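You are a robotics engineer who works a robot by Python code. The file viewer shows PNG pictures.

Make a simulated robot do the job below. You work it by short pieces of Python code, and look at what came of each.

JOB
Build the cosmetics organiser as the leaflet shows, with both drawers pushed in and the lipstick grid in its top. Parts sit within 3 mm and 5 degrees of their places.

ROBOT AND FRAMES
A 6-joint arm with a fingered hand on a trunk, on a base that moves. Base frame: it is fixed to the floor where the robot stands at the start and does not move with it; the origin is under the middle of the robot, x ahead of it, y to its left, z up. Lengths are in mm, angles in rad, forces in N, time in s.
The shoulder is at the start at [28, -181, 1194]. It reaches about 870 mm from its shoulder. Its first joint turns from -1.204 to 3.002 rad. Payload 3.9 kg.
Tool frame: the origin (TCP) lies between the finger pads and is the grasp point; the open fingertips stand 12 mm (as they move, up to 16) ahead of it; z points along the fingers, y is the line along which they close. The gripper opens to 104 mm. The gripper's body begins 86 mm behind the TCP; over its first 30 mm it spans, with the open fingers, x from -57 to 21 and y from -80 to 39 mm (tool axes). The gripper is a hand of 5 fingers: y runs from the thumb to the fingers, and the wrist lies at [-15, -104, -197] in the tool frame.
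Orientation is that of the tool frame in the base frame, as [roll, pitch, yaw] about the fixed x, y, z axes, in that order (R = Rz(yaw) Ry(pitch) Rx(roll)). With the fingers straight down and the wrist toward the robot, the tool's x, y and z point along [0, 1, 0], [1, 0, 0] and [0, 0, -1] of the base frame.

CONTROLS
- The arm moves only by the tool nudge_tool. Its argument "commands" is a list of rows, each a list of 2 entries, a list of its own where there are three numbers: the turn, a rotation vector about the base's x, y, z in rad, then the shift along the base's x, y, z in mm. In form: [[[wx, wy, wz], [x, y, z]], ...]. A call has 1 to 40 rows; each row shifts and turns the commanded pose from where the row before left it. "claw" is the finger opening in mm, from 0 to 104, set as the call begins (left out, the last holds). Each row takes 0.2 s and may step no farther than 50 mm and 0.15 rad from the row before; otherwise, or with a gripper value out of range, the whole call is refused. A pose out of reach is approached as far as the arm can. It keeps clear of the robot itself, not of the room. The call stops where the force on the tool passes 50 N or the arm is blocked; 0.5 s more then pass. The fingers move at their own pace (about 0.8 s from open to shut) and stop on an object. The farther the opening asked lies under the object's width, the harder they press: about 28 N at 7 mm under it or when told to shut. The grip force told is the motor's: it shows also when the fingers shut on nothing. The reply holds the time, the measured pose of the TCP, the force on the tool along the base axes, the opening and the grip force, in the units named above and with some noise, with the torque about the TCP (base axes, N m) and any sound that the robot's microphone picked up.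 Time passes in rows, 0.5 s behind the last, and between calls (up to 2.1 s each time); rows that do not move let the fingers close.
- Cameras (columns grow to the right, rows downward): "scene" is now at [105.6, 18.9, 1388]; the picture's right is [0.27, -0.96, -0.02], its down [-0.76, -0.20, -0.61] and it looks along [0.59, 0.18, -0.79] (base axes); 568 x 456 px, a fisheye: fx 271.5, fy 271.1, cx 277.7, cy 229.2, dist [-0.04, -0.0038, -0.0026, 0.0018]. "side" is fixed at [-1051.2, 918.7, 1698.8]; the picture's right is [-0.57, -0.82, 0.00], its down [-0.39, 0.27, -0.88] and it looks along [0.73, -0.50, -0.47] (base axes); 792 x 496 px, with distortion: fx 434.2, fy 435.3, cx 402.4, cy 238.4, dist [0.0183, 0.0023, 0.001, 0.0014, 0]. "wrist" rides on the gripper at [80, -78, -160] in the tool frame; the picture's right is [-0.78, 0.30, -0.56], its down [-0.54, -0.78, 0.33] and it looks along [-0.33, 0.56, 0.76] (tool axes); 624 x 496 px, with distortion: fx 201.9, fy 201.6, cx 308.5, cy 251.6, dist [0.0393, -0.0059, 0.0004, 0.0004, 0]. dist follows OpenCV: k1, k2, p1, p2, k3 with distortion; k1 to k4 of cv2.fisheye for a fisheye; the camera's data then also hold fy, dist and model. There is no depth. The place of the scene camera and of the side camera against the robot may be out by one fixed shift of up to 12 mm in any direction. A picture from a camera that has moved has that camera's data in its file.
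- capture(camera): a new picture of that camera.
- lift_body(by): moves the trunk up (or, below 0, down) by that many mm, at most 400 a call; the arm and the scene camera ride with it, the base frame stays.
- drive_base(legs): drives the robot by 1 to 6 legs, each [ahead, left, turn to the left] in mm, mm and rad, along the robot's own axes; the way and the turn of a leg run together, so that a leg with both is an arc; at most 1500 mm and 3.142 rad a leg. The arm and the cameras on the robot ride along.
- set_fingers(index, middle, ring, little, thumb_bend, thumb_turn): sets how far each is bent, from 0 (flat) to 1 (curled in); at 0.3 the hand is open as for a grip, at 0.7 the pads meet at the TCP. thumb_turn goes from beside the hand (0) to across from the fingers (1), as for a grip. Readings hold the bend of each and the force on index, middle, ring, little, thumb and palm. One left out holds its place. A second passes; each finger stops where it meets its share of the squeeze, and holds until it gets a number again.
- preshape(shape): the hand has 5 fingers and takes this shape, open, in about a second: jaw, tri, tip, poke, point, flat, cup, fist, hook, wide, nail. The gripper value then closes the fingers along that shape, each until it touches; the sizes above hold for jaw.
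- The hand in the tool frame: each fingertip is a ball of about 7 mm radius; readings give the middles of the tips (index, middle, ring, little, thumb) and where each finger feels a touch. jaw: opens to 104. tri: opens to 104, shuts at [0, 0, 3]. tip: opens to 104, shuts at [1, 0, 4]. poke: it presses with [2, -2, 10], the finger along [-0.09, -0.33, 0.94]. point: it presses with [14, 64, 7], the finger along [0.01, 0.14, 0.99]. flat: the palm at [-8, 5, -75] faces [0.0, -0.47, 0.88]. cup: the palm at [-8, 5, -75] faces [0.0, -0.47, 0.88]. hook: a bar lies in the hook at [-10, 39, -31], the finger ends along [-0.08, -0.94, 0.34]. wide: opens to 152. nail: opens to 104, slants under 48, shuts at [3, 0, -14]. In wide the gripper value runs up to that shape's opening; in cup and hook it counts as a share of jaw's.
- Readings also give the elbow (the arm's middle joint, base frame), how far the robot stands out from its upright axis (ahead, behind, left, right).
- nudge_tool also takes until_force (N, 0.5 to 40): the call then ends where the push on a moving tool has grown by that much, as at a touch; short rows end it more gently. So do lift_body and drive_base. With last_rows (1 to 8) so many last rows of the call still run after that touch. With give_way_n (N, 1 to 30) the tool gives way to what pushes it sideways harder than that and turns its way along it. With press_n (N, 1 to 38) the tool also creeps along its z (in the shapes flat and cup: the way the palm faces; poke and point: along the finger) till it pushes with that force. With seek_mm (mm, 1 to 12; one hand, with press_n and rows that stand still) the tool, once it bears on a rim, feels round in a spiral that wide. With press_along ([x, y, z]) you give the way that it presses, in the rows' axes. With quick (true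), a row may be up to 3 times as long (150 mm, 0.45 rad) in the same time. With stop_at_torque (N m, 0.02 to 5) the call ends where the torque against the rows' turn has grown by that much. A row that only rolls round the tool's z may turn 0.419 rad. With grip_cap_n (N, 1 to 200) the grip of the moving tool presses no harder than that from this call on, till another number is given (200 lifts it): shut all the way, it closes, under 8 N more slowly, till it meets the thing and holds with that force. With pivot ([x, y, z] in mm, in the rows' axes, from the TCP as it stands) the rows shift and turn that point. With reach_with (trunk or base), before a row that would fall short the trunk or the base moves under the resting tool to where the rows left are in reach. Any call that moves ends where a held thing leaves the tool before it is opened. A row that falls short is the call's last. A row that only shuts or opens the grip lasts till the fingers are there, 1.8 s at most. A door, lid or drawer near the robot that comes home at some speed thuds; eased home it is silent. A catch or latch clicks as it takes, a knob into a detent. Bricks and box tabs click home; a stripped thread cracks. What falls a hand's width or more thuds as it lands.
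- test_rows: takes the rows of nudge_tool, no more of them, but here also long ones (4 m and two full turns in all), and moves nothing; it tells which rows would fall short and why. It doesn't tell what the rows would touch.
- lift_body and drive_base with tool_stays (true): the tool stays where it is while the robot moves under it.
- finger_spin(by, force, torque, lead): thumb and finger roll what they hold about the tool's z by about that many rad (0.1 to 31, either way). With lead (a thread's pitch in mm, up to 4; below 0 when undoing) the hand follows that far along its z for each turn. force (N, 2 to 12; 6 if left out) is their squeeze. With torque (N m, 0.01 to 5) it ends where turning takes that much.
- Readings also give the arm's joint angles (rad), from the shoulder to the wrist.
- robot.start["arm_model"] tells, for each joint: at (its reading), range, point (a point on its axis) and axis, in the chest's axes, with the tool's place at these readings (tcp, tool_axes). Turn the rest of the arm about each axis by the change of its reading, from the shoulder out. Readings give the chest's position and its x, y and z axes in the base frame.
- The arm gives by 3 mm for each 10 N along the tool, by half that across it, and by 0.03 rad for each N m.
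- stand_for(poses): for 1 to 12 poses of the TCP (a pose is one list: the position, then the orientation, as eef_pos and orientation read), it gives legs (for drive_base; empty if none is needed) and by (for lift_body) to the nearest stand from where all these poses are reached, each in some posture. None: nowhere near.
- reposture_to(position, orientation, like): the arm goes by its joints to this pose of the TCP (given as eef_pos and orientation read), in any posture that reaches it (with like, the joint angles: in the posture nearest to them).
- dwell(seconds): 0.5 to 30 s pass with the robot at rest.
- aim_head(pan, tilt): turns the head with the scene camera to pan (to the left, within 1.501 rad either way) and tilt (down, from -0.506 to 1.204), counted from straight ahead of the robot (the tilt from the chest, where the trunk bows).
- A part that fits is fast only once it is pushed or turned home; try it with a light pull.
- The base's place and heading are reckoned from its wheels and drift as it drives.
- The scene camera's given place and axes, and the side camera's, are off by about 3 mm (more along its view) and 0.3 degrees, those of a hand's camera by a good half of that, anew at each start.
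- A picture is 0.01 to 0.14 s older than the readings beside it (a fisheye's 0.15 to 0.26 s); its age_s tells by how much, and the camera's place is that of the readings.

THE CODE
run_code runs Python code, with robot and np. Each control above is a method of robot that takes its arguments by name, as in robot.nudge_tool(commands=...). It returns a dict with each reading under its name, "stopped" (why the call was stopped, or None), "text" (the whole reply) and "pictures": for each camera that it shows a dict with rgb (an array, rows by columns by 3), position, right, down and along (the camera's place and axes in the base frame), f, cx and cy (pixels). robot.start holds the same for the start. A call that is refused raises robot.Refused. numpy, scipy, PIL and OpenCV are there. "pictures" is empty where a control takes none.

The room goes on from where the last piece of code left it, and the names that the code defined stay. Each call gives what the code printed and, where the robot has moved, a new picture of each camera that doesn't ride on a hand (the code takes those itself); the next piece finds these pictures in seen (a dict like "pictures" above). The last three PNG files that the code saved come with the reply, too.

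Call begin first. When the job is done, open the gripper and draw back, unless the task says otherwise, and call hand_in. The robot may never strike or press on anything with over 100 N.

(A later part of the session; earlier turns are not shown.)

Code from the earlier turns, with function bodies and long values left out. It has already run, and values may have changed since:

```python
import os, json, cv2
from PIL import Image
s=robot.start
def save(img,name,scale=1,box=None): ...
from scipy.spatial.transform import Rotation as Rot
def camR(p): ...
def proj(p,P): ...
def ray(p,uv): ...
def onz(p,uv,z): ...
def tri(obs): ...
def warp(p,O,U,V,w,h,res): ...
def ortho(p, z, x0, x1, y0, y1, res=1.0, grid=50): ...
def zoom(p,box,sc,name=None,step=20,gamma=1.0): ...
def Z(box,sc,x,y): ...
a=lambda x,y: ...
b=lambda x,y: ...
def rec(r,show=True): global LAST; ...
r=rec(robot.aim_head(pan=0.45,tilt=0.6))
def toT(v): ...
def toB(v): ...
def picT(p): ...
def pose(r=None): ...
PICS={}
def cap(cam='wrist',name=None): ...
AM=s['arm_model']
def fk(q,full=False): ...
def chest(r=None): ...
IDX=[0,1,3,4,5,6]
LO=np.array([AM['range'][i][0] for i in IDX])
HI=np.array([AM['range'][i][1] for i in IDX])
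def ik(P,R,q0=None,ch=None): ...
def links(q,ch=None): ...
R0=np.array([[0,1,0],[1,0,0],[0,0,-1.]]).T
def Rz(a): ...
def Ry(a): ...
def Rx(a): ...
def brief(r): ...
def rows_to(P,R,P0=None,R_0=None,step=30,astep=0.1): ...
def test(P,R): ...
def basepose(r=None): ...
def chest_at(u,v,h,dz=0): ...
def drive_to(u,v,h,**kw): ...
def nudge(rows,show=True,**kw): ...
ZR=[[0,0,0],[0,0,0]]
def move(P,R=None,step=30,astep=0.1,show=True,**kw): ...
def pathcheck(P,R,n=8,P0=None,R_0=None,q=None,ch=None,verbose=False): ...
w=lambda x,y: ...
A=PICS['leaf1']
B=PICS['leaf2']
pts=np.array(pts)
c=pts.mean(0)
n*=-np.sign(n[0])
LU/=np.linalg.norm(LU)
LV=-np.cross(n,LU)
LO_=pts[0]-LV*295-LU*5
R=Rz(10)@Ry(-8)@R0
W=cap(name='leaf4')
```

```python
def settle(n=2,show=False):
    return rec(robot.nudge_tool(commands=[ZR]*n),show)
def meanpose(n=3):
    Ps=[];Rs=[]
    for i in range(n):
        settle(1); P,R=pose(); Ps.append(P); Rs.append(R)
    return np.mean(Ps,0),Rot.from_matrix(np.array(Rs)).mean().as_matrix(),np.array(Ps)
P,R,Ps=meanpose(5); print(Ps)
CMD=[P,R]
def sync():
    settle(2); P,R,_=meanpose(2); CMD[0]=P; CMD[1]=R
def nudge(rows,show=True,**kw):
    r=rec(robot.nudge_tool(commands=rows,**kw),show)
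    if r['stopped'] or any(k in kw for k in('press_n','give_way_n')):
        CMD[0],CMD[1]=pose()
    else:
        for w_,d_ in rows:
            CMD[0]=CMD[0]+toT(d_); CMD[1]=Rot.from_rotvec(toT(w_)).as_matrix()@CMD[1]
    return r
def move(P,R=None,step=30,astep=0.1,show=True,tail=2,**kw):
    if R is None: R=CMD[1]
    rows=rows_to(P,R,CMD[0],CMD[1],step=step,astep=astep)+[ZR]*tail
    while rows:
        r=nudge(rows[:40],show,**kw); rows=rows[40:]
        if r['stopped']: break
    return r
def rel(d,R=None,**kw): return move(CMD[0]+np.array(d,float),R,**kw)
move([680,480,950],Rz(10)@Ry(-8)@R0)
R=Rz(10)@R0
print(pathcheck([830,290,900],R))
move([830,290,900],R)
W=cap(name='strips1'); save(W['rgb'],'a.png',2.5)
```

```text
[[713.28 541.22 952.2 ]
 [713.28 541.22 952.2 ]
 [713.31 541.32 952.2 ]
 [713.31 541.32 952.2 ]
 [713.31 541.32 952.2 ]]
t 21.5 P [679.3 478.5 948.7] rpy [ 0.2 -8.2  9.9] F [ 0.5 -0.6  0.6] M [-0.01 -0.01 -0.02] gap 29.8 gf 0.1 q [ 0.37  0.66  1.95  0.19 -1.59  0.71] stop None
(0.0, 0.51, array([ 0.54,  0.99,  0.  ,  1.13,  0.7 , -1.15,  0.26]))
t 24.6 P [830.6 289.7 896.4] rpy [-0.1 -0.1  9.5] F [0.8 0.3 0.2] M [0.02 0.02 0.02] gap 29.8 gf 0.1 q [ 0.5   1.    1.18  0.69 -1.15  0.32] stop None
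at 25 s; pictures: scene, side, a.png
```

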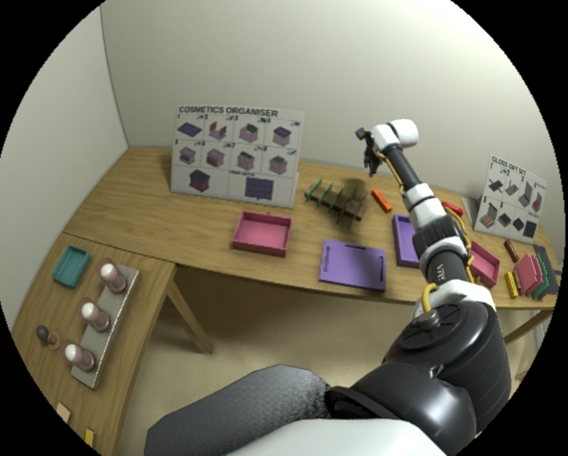

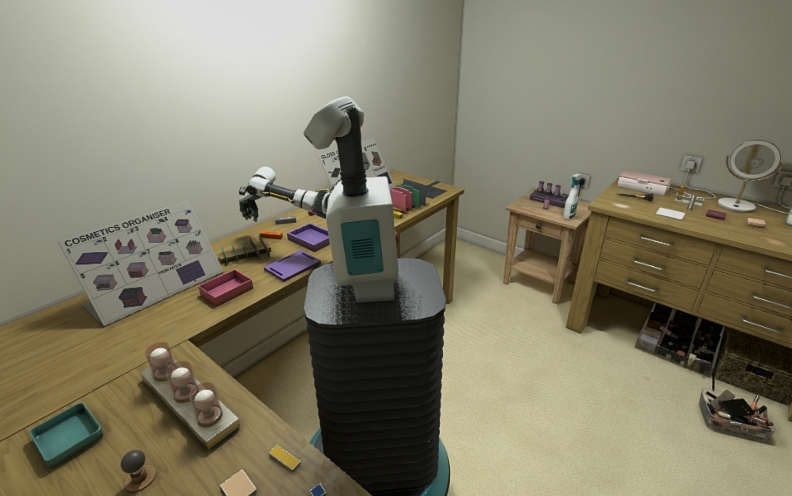

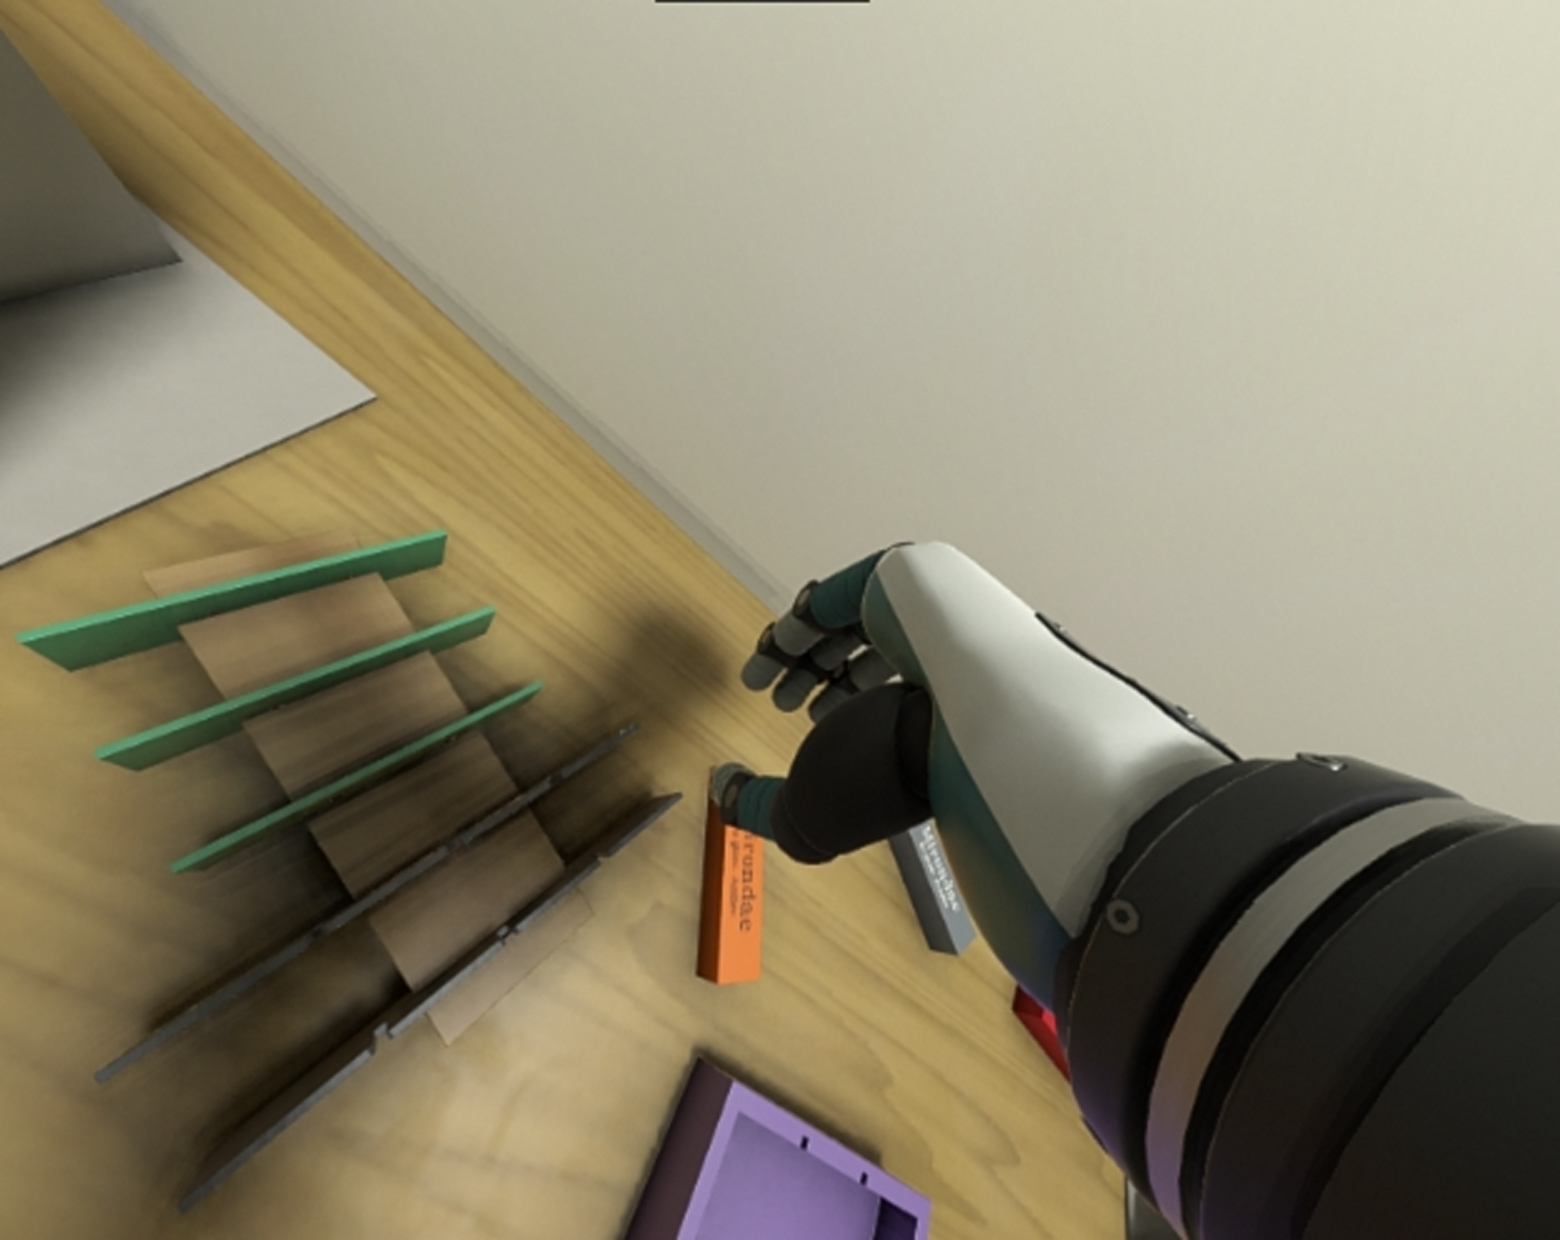

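```python
R=Rz(10)@R0
print(pathcheck([700,90,910],R)); 
move([760,200,920],R)
W=cap(name='tray0')
print(pathcheck([700,60,910],Rz(20)@R0,verbose=True))
print(pathcheck([600,240,880],Rz(20)@R0,verbose=True))
save(W['rgb'],'a.png',2)
```

```text
(81.9, 0.03, array([-0.8 ,  1.75,  0.  ,  0.65,  2.83, -0.76, -0.66]))
t 25.8 P [797.3 248.5 907.4] rpy [-0.1 -0.1  9.5] F [-0.3 -0.5 -0.1] M [ 0.05 -0.   -0.03] gap 29.8 gf 0.0 q [-0.15  1.48  1.41  1.11 -0.79  0.67] stop None
0.12 [-0.22  1.52  1.35  1.25 -0.72  0.57] 13.6 elbow [ 403.  111. 1170.] wrist [ 700.  195. 1104.]
0.25 [-0.24  1.54  1.28  1.39 -0.71  0.41] 28.3 elbow [ 404.  112. 1176.] wrist [ 706.  171. 1103.]
0.38 [-0.27  1.57  1.19  1.59 -0.69  0.22] 40.9 elbow [ 406.  114. 1185.] wrist [ 710.  142. 1103.]
0.5 [-0.36  1.63  1.07  1.9  -0.66 -0.04] 50.7 elbow [ 411.  119. 1200.] wrist [ 711.  107. 1101.]
0.62 [-0.55  1.72  0.9   2.39 -0.65 -0.42] 56.9 elbow [ 421.  133. 1217.] wrist [ 704.   68. 1098.]
0.75 [-0.69  1.74  0.74  2.72 -0.74 -0.7 ] 60.1 elbow [ 425.  140. 1215.] wrist [ 694.   33. 1096.]
0.88 [-0.75  1.73  0.62  2.86 -0.83 -0.85] 60.8 elbow [ 424.  138. 1208.] wrist [ 682.    1. 1096.]
1.0 [-0.72  1.68  0.54  2.86 -0.92 -0.93] 59.8 elbow [ 418.  129. 1200.] wrist [ 669.  -28. 1098.]
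(60.8, 0.0, array([-0.72,  1.68,  0.  ,  0.54,  2.86, -0.92, -0.93]))
0.12 [-0.22  1.51  1.43  1.15 -0.75  0.68] 16.4 elbow [ 401.  110. 1165.] wrist [ 690.  221. 1100.]
0.25 [-0.24  1.5   1.46  1.15 -0.76  0.68] 35.3 elbow [ 401.  109. 1165.] wrist [ 686.  227. 1094.]
0.38 [-0.25  1.5   1.49  1.15 -0.78  0.68] 53.8 elbow [ 401.  109. 1164.] wrist [ 681.  234. 1088.]
0.5 [-0.28  1.5   1.52  1.13 -0.79  0.7 ] 71.8 elbow [ 400.  108. 1162.] wrist [ 674.  243. 1080.]
0.62 [-0.3   1.49  1.57  1.1  -0.81  0.73] 89.3 elbow [ 399.  107. 1160.] wrist [ 664.  254. 1072.]
0.75 [-0.33  1.48  1.63  1.03 -0.83  0.79] 106.0 elbow [ 397.  106. 1156.] wrist [ 651.  268. 1061.]
0.88 [-0.37  1.46  1.71  0.92 -0.87  0.89] 121.6 elbow [ 393.  103. 1149.] wrist [ 629.  287. 1048.]
1.0 [-0.43  1.42  1.83  0.73 -0.92  1.04] 135.4 elbow [ 386.   98. 1138.] wrist [ 592.  310. 1030.]
(135.4, 0.69, array([-0.43,  1.42,  0.  ,  1.83,  0.73, -0.92,  1.04]))
at 26 s; pictures: scene, side, a.png
```

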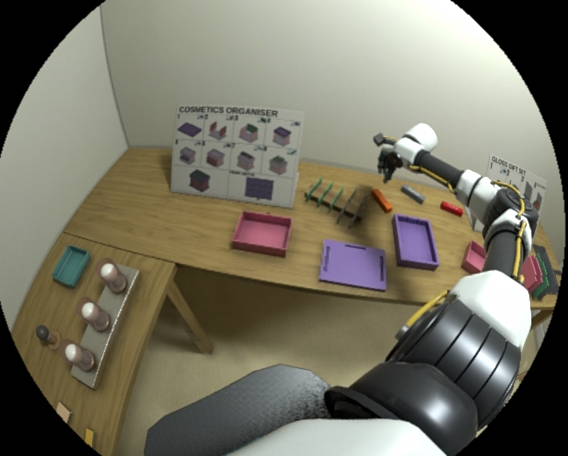

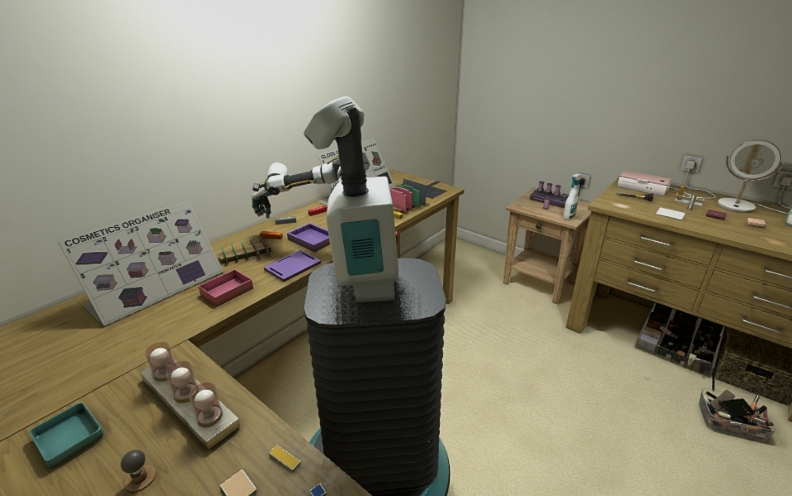

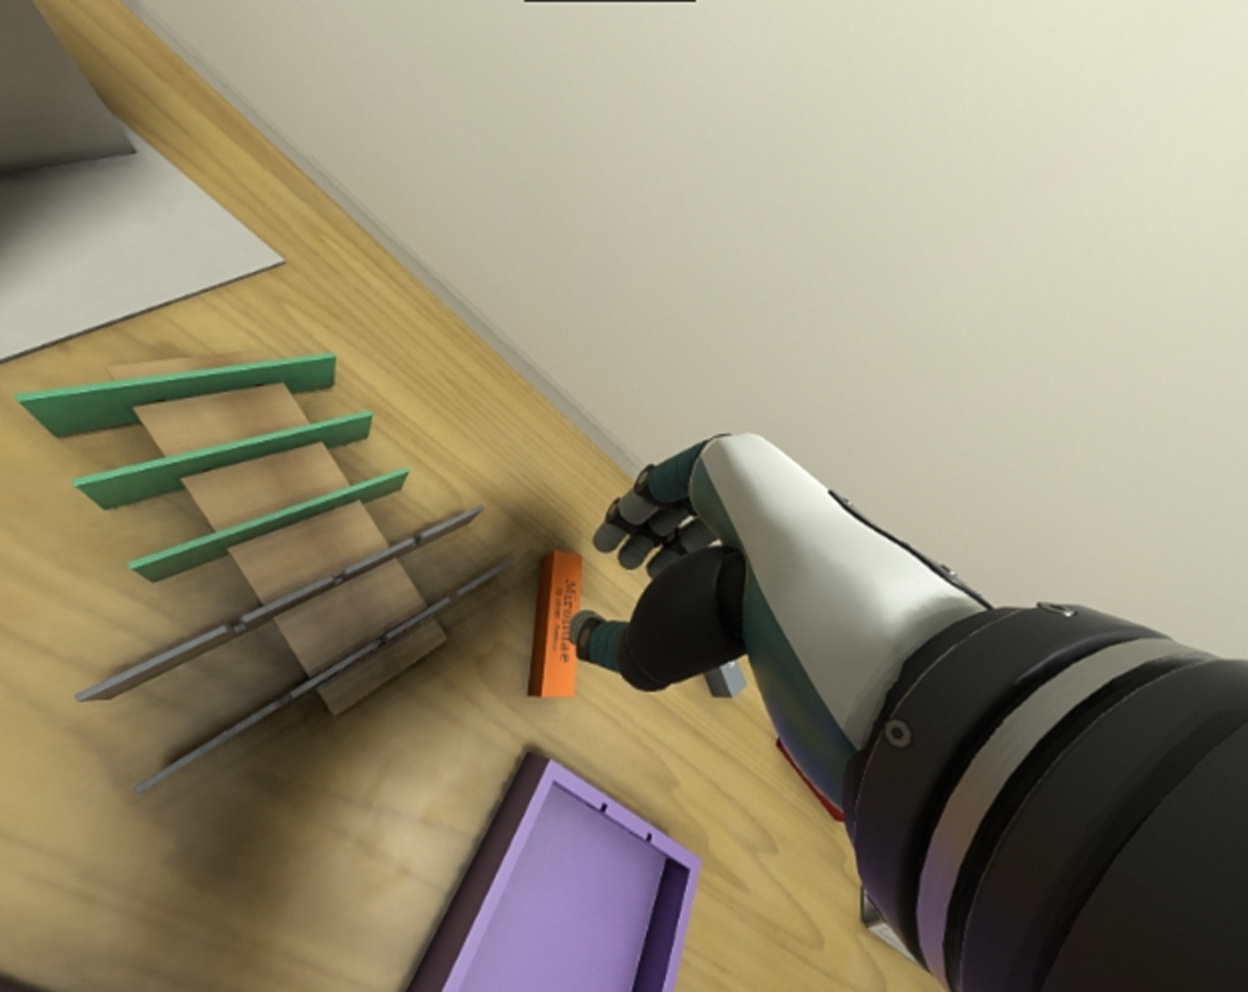

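```python
print(LAST['text'][:600]); print([k for k in LAST])
PT=np.array(AM['point']); AX=np.array(AM['axis']); AX[IDX]/=np.linalg.norm(AX[IDX],axis=1)[:,None]; AT=np.array(AM['at']); TCP0=np.array(AM['tcp'])
_u,_,_vt=np.linalg.svd(np.array(AM['tool_axes']).T); TR0=_u@_vt
KS=[np.array([[0,-a[2],a[1]],[a[2],0,-a[0]],[-a[1],a[0],0]]) for a in AX]; KS2=[k@k for k in KS]; I3=np.eye(3)
def fkJ(x):
    R=I3; t=np.zeros(3); ps=[];axs=[]
    for k,i in enumerate(IDX):
        p=PT[i]; pw=R@p+t; ps.append(pw); axs.append(R@AX[i]); a_=x[k]-AT[i]
        R=R@(I3+np.sin(a_)*KS[i]+(1-np.cos(a_))*KS2[i]); t=pw-R@p
    P=R@TCP0+t; ps=np.array(ps); axs=np.array(axs)
    return P,R@TR0,np.r_[np.cross(axs,P-ps).T,300*axs.T],ps
def rv(R): return cv2.Rodrigues(np.ascontiguousarray(R))[0].ravel()
def ik2(P,R,x0=None,ch=None,it=40):
    c,Rc=ch or chest(); Pc=Rc.T@(np.array(P,float)-c); Rr=Rc.T@R
    x=np.array(np.array(LAST['joint angles'])[IDX] if x0 is None else x0,float)
    for i in range(it):
        p,r,J,ps=fkJ(x); e=np.r_[Pc-p,300*rv(Rr@r.T)]
        if np.linalg.norm(e)<0.2: break
        dx=np.linalg.solve(J.T@J+100*np.eye(6),J.T@e); m=np.abs(dx).max()
        if m>0.4: dx*=0.4/m
        x=np.clip(x+dx,LO,HI)
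    return dict(x=x,err=np.linalg.norm(e),mar=min((x-LO).min(),(HI-x).min()),sv=np.linalg.svd(J,compute_uv=False)[-1],elbow=c+Rc@ps[2],wrist=c+Rc@ps[4])
def pc(P,R,n=10,P0=None,R_0=None,x=None,ch=None,verbose=False):
    if P0 is None: P0,R_0=CMD
    w_=rv(R@R_0.T); out=dict(err=0,mar=9,sv=1e9,ez=1e9)
    for t in np.linspace(0,1,n+1)[1:]:
        o=ik2(P0+t*(np.array(P)-P0),Rot.from_rotvec(w_*t).as_matrix()@R_0,x,ch); x=o['x']
        out['err']=max(out['err'],o['err']); out['mar']=min(out['mar'],o['mar']); out['sv']=min(out['sv'],o['sv']); out['ez']=min(out['ez'],o['elbow'][2])
        if verbose: print(round(t,2),x,round(o['err'],1),round(o['sv']),'elbow',o['elbow'].round(),'wrist',o['wrist'].round())
    out={k:round(float(v),2) for k,v in out.items()}; out['x']=x; out['elbow']=o['elbow'].round()
    return out
def nudge(rows,show=True,**kw):
    r=rec(robot.nudge_tool(commands=rows,**kw),show)
    P=CMD[0].copy(); R=CMD[1].copy()
    for w_,d_ in rows:
        P=P+toT(d_); R=Rot.from_rotvec(toT(w_)).as_matrix()@R
    extra=[l for l in r['text'].split('\n') if l.split(':')[0] not in KNOWN]
    if extra and show: print('   !!',extra)
    r['extra']=extra
    if r['stopped'] or any(k in kw for k in('press_n','give_way_n')) or np.linalg.norm(pose()[0]-P)>15:
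        if not r['stopped'] and 'press_n' not in kw and 'give_way_n' not in kw: print('   SHORT?',P.round(1),pose()[0].round(1),extra); r['stopped']='short'
        CMD[0],CMD[1]=pose()
    else: CMD[0]=P; CMD[1]=R
    return r
KNOWN=set(l.split(':')[0] for l in s['text'].split('\n'))|{'mean force'}
def move(P,R=None,step=30,astep=0.1,show=True,tail=2,check=True,**kw):
    if R is None: R=CMD[1]
    if check:
        o=pc(P,R)
        if o['err']>3: raise Exception('path not reachable '+str(o))
    rows=rows_to(P,R,CMD[0],CMD[1],step=step,astep=astep)+[ZR]*tail
    while rows:
        r=nudge(rows[:40],show,**kw); rows=rows[40:]
        if r['stopped']: break
    return r
CMD[0],CMD[1]=pose()
# reachable yaw range, hand down, for target offsets from the base (heading 0)
for dz in (0,120):
  ch=chest_at(0,0,0,dz); print('dz',dz)
  for du in (400,500,600):
    for dv in (-400,-250,-100,50):
        line=''
        res={}
        for seq in (range(0,181,15),range(0,-181,-15)):
            x=np.array([0.68,0.67,2.2,0.76,-2.0,0.41])
            for yaw in seq:
                o=ik2([du,dv,890],Rz(yaw)@R0,x,ch); ok=o['err']<1 and o['mar']>0.06
                if o['err']<30: x=o['x']
                res[yaw]='#' if ok and o['sv']>50 else ('+' if ok else '.')
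        print(du,dv,''.join(res[y]+('|' if y in(-90,0,90) else '') for y in sorted(res)))
```

```text
clock: 25.8
eef_pos: [694.4, 464.0, 907.4]
orientation: [3.14, 0.001, 2.024]
force: [-0.1, -0.6, -0.1]
moment: [0.05, 0.01, -0.03]
finger_gap: 29.8
grasp_force: 0.0
shape: jaw
bend: [0.59, 0.59, 0.58, 0.58, 0.59, 1.0]
finger forces: [0.1, 0.0, 0.1, 0.0, 0.0, 0.1]
fingertips: [[6.3, 22.3, 3.7], [-11.1, 21.2, 3.5], [-26.4, 22.5, -0.4], [-42.0, 25.6, -11.8], [0.6, -23.0, 3.2]]
joint angles: [-0.154, 1.475, 0.0, 1.412, 1.108, -0.785, 0.674]
elbow: [354.0, 220.8, 1159.7]
out of reach, approached as far as the arm can: row 2 (row 2: the arm can't take that pose from this posture; short by 5.0 mm and
['stopped', 'text', 'clock', 'eef_pos', 'orientation', 'force', 'moment', 'finger_gap', 'grasp_force', 'shape', 'bend', 'finger forces', 'fingertips', 'joint angles', 'elbow', 'out of reach, approached as far as the arm can', "joints allow a turn about the tool's z of", 'trunk travel left (down, up)', 'robot x, y, heading', 'stands out', 'chest position', 'chest axes', 'head pan, tilt', 'pictures']
dz 0
400 -400 .......|.#++..|...+##|......
400 -250 .......|######|++####|......
400 -100 .......|......|......|......
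400 50 .......|......|......|......
500 -400 .......|######|#####.|......
500 -250 .......|######|#####.|......
500 -100 .......|......|.##...|......
500 50 .......|......|......|......
600 -400 ....+##|######|###+..|......
600 -250 .....##|######|######|......
600 -100 .......|......|######|#.....
600 50 .......|......|.....#|+.....
dz 120
400 -400 .....##|######|######|......
400 -250 .....##|######|######|......
400 -100 .......|......|..###.|......
400 50 .......|......|......|......
500 -400 ...####|######|#####+|......
500 -250 .....##|######|######|......
500 -100 .......|......|.#####|......
500 50 .......|......|......|......
600 -400 ......#|######|##+...|......
600 -250 .....+#|######|####+.|......
600 -100 .......|.....#|#####+|......
600 50 .......|......|....#.|......
at 26 s; pictures: none, as the robot has not moved
```

```python
print(LAST['text'][560:1100])
print(pc([760,380,960],Rz(25)@R0))
move([760,380,960],Rz(25)@R0)
print(pc([620,450,960],Rz(35)@R0))
move([620,450,960],Rz(35)@R0)
r=rec(robot.lift_body(by=100)); print(chest(), r['trunk travel left (down, up)'])
drive_to(-60,400,20)
rec(robot.aim_head(pan=-0.45,tilt=0.85),False)
sync(); print(CMD, chest())
```

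```text
e from this posture; short by 5.0 mm and 0.0 rad)
joints allow a turn about the tool's z of: [1.571, -0.873]
trunk travel left (down, up): [-300.0, 157.0]
robot x, y, heading: [-120.7, 416.9, 1.084]
stands out: [474.0, 321.0, 284.0, 769.0]
chest position: [-123.3, 402.6, 1196.6]
chest axes: [[0.4666, 0.8819, -0.0669], [-0.8837, 0.468, 0.0048], [0.0355, 0.0568, 0.9978]]
head pan, tilt: [-0.6, 0.799]
{'err': 0.08, 'mar': 0.72, 'sv': 17.44, 'ez': 1060.35, 'x': array([ 0.38,  1.1 ,  1.6 ,  0.87, -1.29,  0.38]), 'elbow': array([ 412.,  172., 1060.])}
t 27.4 P [759.9 376.4 961.3] rpy [-0.2 -0.  25.2] F [ 0.1  0.6 -1. ] M [0.01 0.01 0.01] gap 29.8 gf 0.1 q [ 0.36  1.13  1.61  0.89 -1.28  0.4 ] stop None
   !! ["joints allow a turn about the tool's z of: [2.094, -1.222]"]
{'err': 27.42, 'mar': 0.37, 'sv': 0.0, 'ez': 1066.85, 'x': array([ 0.13,  1.14,  2.14,  0.87, -1.37,  0.68]), 'elbow': array([ 403.,  111., 1158.])}
Traceback (most recent call last):
  File "code17", line 6, in <module>
    move([620,450,960],Rz(35)@R0)
    ~~~~^^^^^^^^^^^^^^^^^^^^^^^^^
  File "code16", line 51, in move
    if o['err']>3: raise Exception('path not reachable '+str(o))
                   ^^^^^^^^^^^^^^^^^^^^^^^^^^^^^^^^^^^^^^^^^^^^^
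Exception: path not reachable {'err': 27.42, 'mar': 0.37, 'sv': 0.0, 'ez': 1066.85, 'x': array([ 0.13,  1.14,  2.14,  0.87, -1.37,  0.68]), 'elbow': array([ 403.,  111., 1158.])}
at 27 s; pictures: scene, side
```

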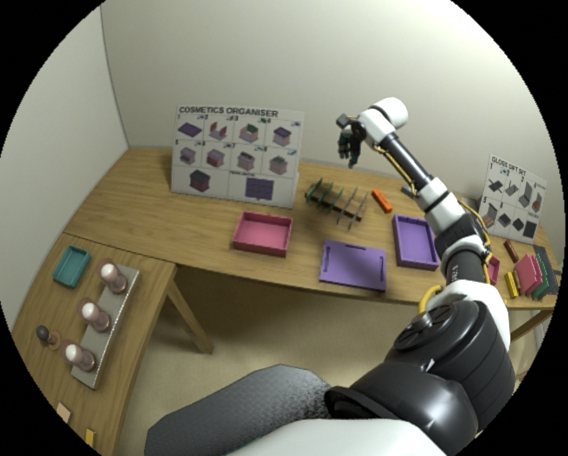

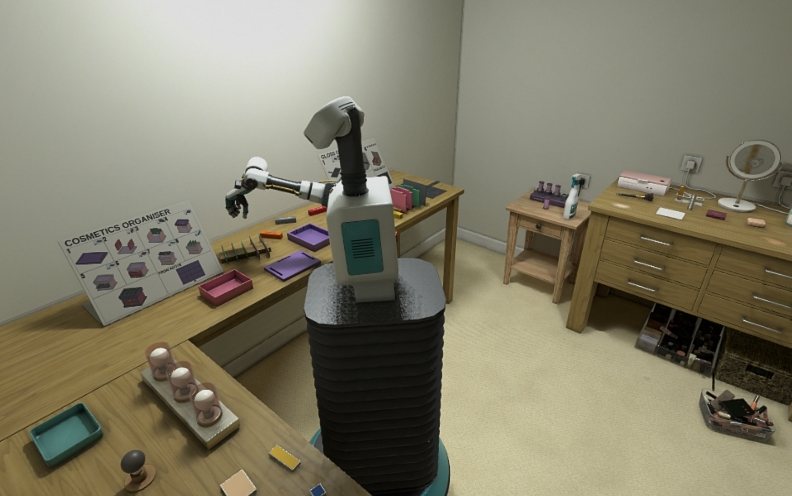

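```python
KNOWN|={"joints allow a turn about the tool's z of"}
r=rec(robot.lift_body(by=100)); print(chest(), r['trunk travel left (down, up)'])
drive_to(-60,400,20)
rec(robot.aim_head(pan=-0.45,tilt=0.85),False)
sync(); print(CMD, chest())
for P,yaw in [([600,230,890],0),([560,230,890],20),([600,330,890],60),([560,400,890],100),([520,250,890],-40),([700,60,910],0)]:
    o=ik2(P,Rz(yaw)@R0); print(P,yaw,o['x'],round(o['err'],1),round(o['sv']))
```

```text
t 29.2 P [ 761.1  377.4 1058.6] rpy [-0.  -0.  25.1] F [ 0.3 -0.2 -0.2] M [-0.02  0.04 -0.01] gap 29.8 gf 0.0 q [ 0.41  1.01  1.55  0.79 -1.34  0.32] stop None
(array([ -13.62,  409.92, 1297.4 ]), array([[ 0.7 , -0.71,  0.01],
       [ 0.71,  0.7 ,  0.  ],
       [-0.01,  0.  ,  1.  ]])) [-400.0, 57.0]
t 31.7 P [ 597.7   18.8 1058.5] rpy [-0.  -0.1 -0.8] F [ 0.4 -0.2 -0.4] M [ 0.02  0.01 -0.03] gap 29.8 gf 0.0 q [ 0.41  1.01  1.55  0.79 -1.34  0.32] stop None
base [-59.4 397.8  19.9]
[array([ 598.95,   18.2 , 1059.05]), array([[ 0.01,  1.  ,  0.  ],
       [ 1.  , -0.01, -0.  ],
       [ 0.  ,  0.  , -1.  ]])] (array([ -85.92,  384.34, 1296.  ]), array([[ 0.94, -0.34,  0.01],
       [ 0.34,  0.94, -0.  ],
       [-0.01,  0.  ,  1.  ]]))
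[600, 230, 890] 0 [ 0.44  0.3   1.41  0.09 -1.23  0.3 ] 0.0 131
[560, 230, 890] 20 [ 0.3   0.41  1.61  0.41 -1.25  0.01] 0.1 128
[600, 330, 890] 60 [ 0.67  0.27  1.16  0.68 -1.38 -0.8 ] 0.0 91
[560, 400, 890] 100 [ 0.88  0.15  0.85  0.74 -1.65 -1.42] 0.0 56
[520, 250, 890] -40 [ 0.33  0.05  1.56 -0.5  -1.53  0.97] 0.0 140
[700, 60, 910] 0 [ 1.06  0.54  0.34  0.39 -0.82 -0.22] 0.2 8
at 34 s; pictures: scene, side
```

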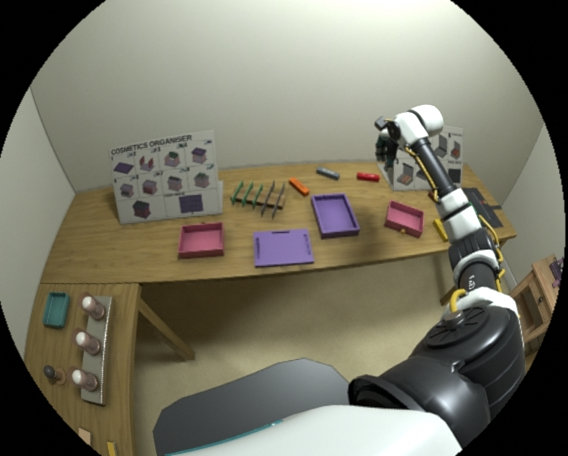

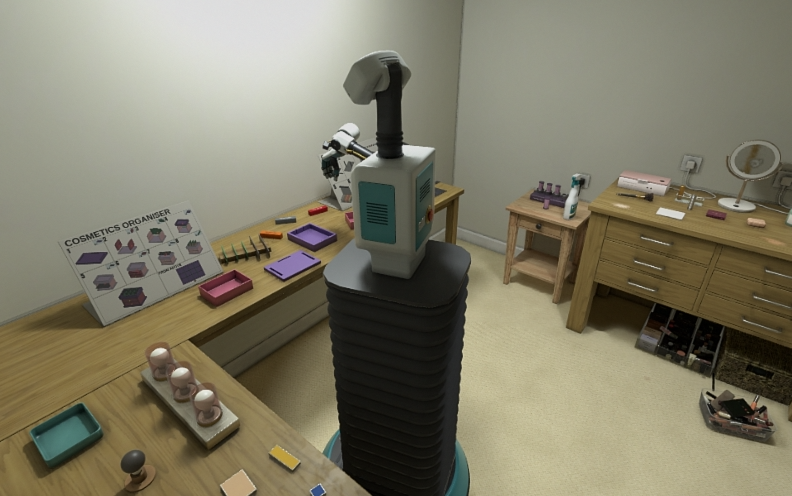

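```python
def sheet(ps,name,cols=3,sc=1.0):
    ims=[cv2.resize(p['rgb'] if isinstance(p,dict) else p,None,fx=sc,fy=sc,interpolation=cv2.INTER_CUBIC) for p in ps]
    while len(ims)%cols: ims.append(np.zeros_like(ims[0]))
    Image.fromarray(np.vstack([np.hstack(ims[i:i+cols]) for i in range(0,len(ims),cols)])).save(name)
views=[('t1',[640,30,930],0,0,0),('t2',[660,100,900],-20,-10,0),('b1',[590,220,870],0,0,0),('b2',[530,210,870],20,-10,0),('b3',[560,230,870],-40,0,0),('b4',[580,330,870],50,0,0),('b5',[560,390,900],95,0,0),('b6',[560,280,930],20,5,10),('b7',[480,240,860],0,-25,0)]
for n,P,yaw,pit,rol in views:
    R=Rz(yaw)@Ry(pit)@Rx(rol)@R0
    o=pc(P,R)
    if o['err']>1 or o['mar']<0.03: print('skip',n,o); continue
    move(P,R,tail=4); cap(name=n); print('   err',(pose()[0]-CMD[0]).round(1),np.degrees(rv(pose()[1]@CMD[1].T)).round(2))
sheet([PICS[v[0]] for v in views if v[0] in PICS],'a.png')
```

```text
t 36.4 P [640.9  30.5 929.6] rpy [ 0.1  0.1 -0.3] F [ 0.6  0.7 -0.3] M [-0.01  0.   -0.01] gap 29.8 gf 0.0 q [ 0.54  0.72  1.14  0.57 -1.11  0.07] stop None
   err [ 0.9  0.5 -0.4] [ 0.11  0.15 -0.27]
t 38.1 P [657.   99.7 897.6] rpy [  0.1  -9.9 -19.8] F [ 0.3 -0.4 -0.3] M [-0.03 -0.01  0.  ] gap 29.8 gf 0.1 q [ 0.48  0.46  1.17 -0.05 -0.98  0.64] stop None
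   err [-3.  -0.3 -2.4] [0.15 0.07 0.24]
t 40.0 P [588.9 220.1 870.6] rpy [-0.4  0.2  0.2] F [-0.6 -0.2 -0.5] M [ 0.01 -0.01  0.02] gap 29.8 gf 0.1 q [ 0.38  0.31  1.44  0.1  -1.2   0.31] stop None
   err [-1.1  0.1  0.6] [-0.4   0.2   0.24]
t 42.3 P [528.3 210.1 869.3] rpy [ 0.2 -9.9 20.1] F [-0.8  0.5  0.7] M [-0.03  0.01 -0.02] gap 29.8 gf 0.1 q [ 0.02  0.52  1.77  0.44 -0.95  0.12] stop None
   err [-1.7  0.1 -0.7] [0.14 0.11 0.12]
t 45.4 P [558.6 230.  870.3] rpy [ -0.3   0.  -40. ] F [-0.2  0.7  0. ] M [-0.01  0.06  0.02] gap 29.8 gf 0.0 q [ 0.41  0.12  1.38 -0.43 -1.43  1.  ] stop None
   err [-1.4 -0.   0.3] [-0.2   0.21 -0.04]
t 49.5 P [578.8 330.5 870.5] rpy [-0.   0.3 50. ] F [-0.5  0.3  0.3] M [0.01 0.01 0.02] gap 29.8 gf 0.2 q [ 0.52  0.25  1.34  0.57 -1.32 -0.58] stop None
   err [-1.2  0.5  0.5] [-0.25  0.21  0.03]
t 52.6 P [560.3 390.2 899.2] rpy [-0.  0. 95.] F [ 0.4  0.4 -1.3] M [ 0.   -0.02 -0.01] gap 29.8 gf 0.0 q [ 0.79  0.18  1.04  0.77 -1.68 -1.28] stop None
   err [ 0.3  0.2 -0.8] [-0.03 -0.   -0.04]
t 56.3 P [559.4 280.6 927.2] rpy [ 9.9  4.9 19.8] F [ 0.  -0.3  0.6] M [0.   0.01 0.02] gap 29.8 gf 0.1 q [ 0.43  0.37  1.61  0.51 -1.46  0.1 ] stop None
   err [-0.6  0.6 -2.8] [-0.01 -0.12 -0.16]
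t 59.3 P [480.8 240.3 859.5] rpy [ -0.1 -25.   -0. ] F [-0.1 -0.8  0.2] M [ 0.01 -0.01  0.01] gap 29.8 gf 0.0 q [-0.18  0.18  1.83 -0.4  -0.67  0.66] stop None
   err [ 0.8  0.3 -0.5] [-0.06  0.04 -0.05]
at 59 s; pictures: scene, side, a.png
```

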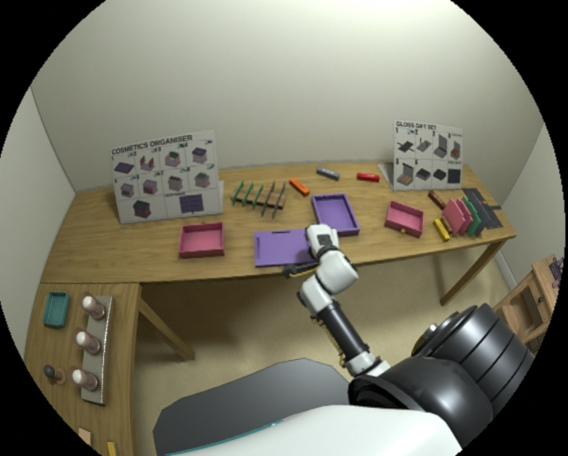

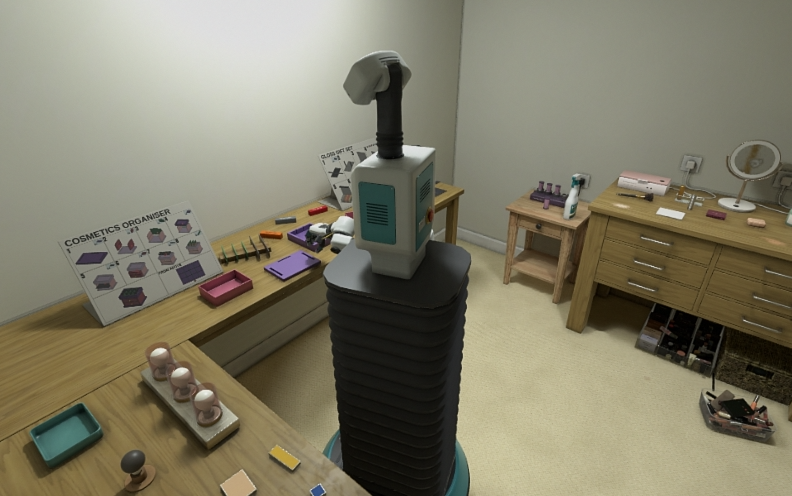

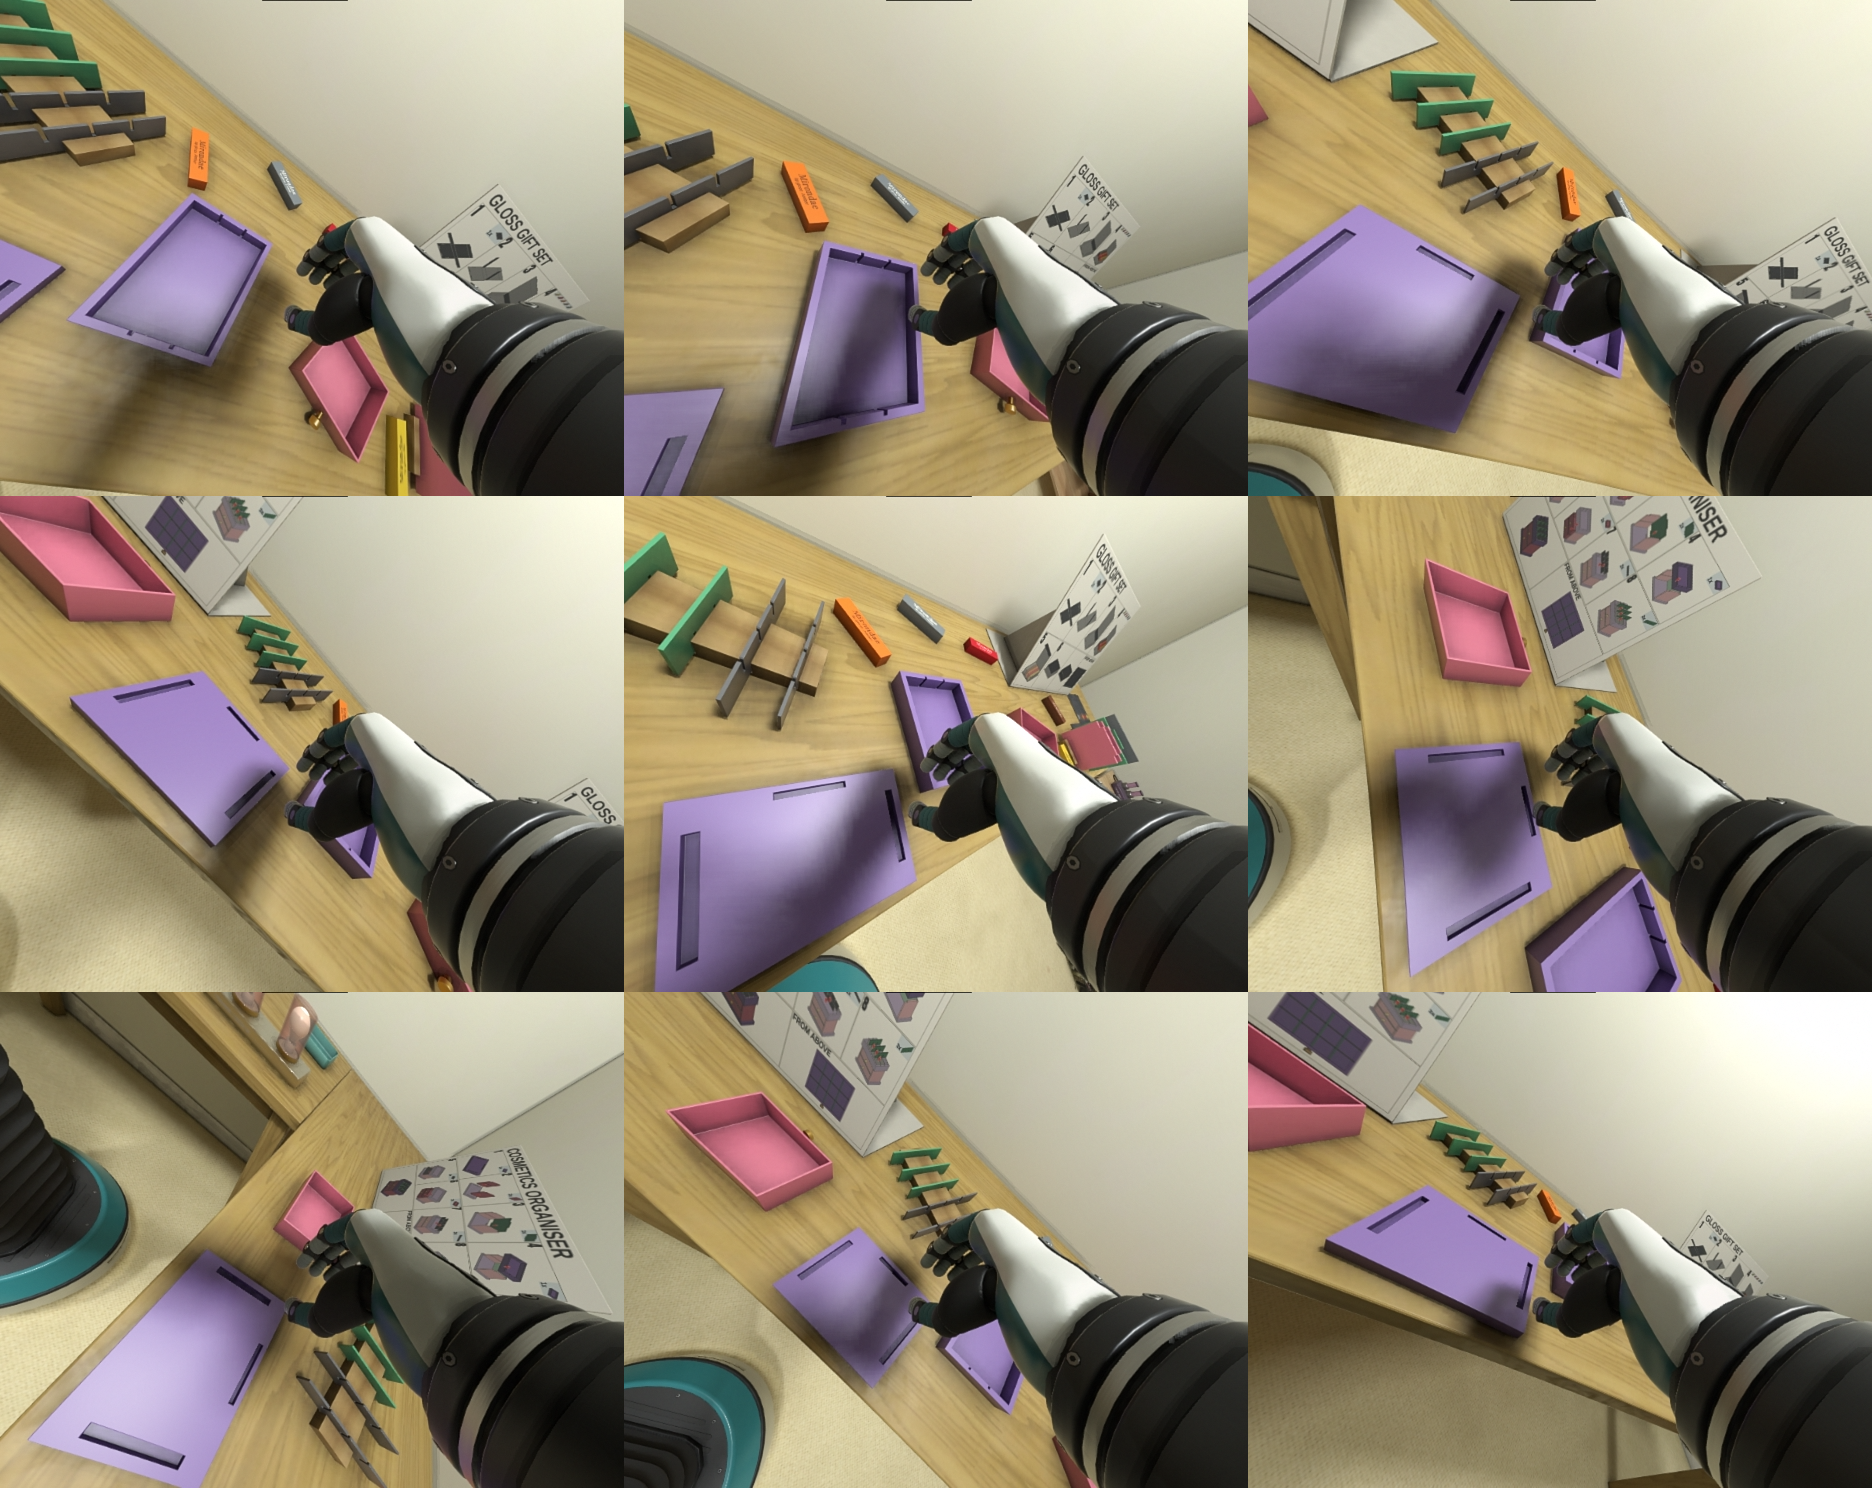

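```python
ims=[ortho(PICS[n],800,450,630,195,425,res=0.4,grid=20) for n in ['b1','b2','b3','b4','b5','b7']]
sheet(ims,'a.png',3)
for n in ['b1','b4']:
    p=PICS[n]; P,R=p['tool']; print(R.T@(p['position']-P), (camR(p)@R).round(4))
```

```text
[  80.97  -77.96 -157.89] [[-0.78  0.29 -0.55]
 [-0.53 -0.78  0.33]
 [-0.33  0.56  0.76]]
[  78.82  -77.62 -158.07] [[-0.78  0.3  -0.56]
 [-0.53 -0.78  0.33]
 [-0.33  0.56  0.76]]
at 59 s; pictures: a.png
```

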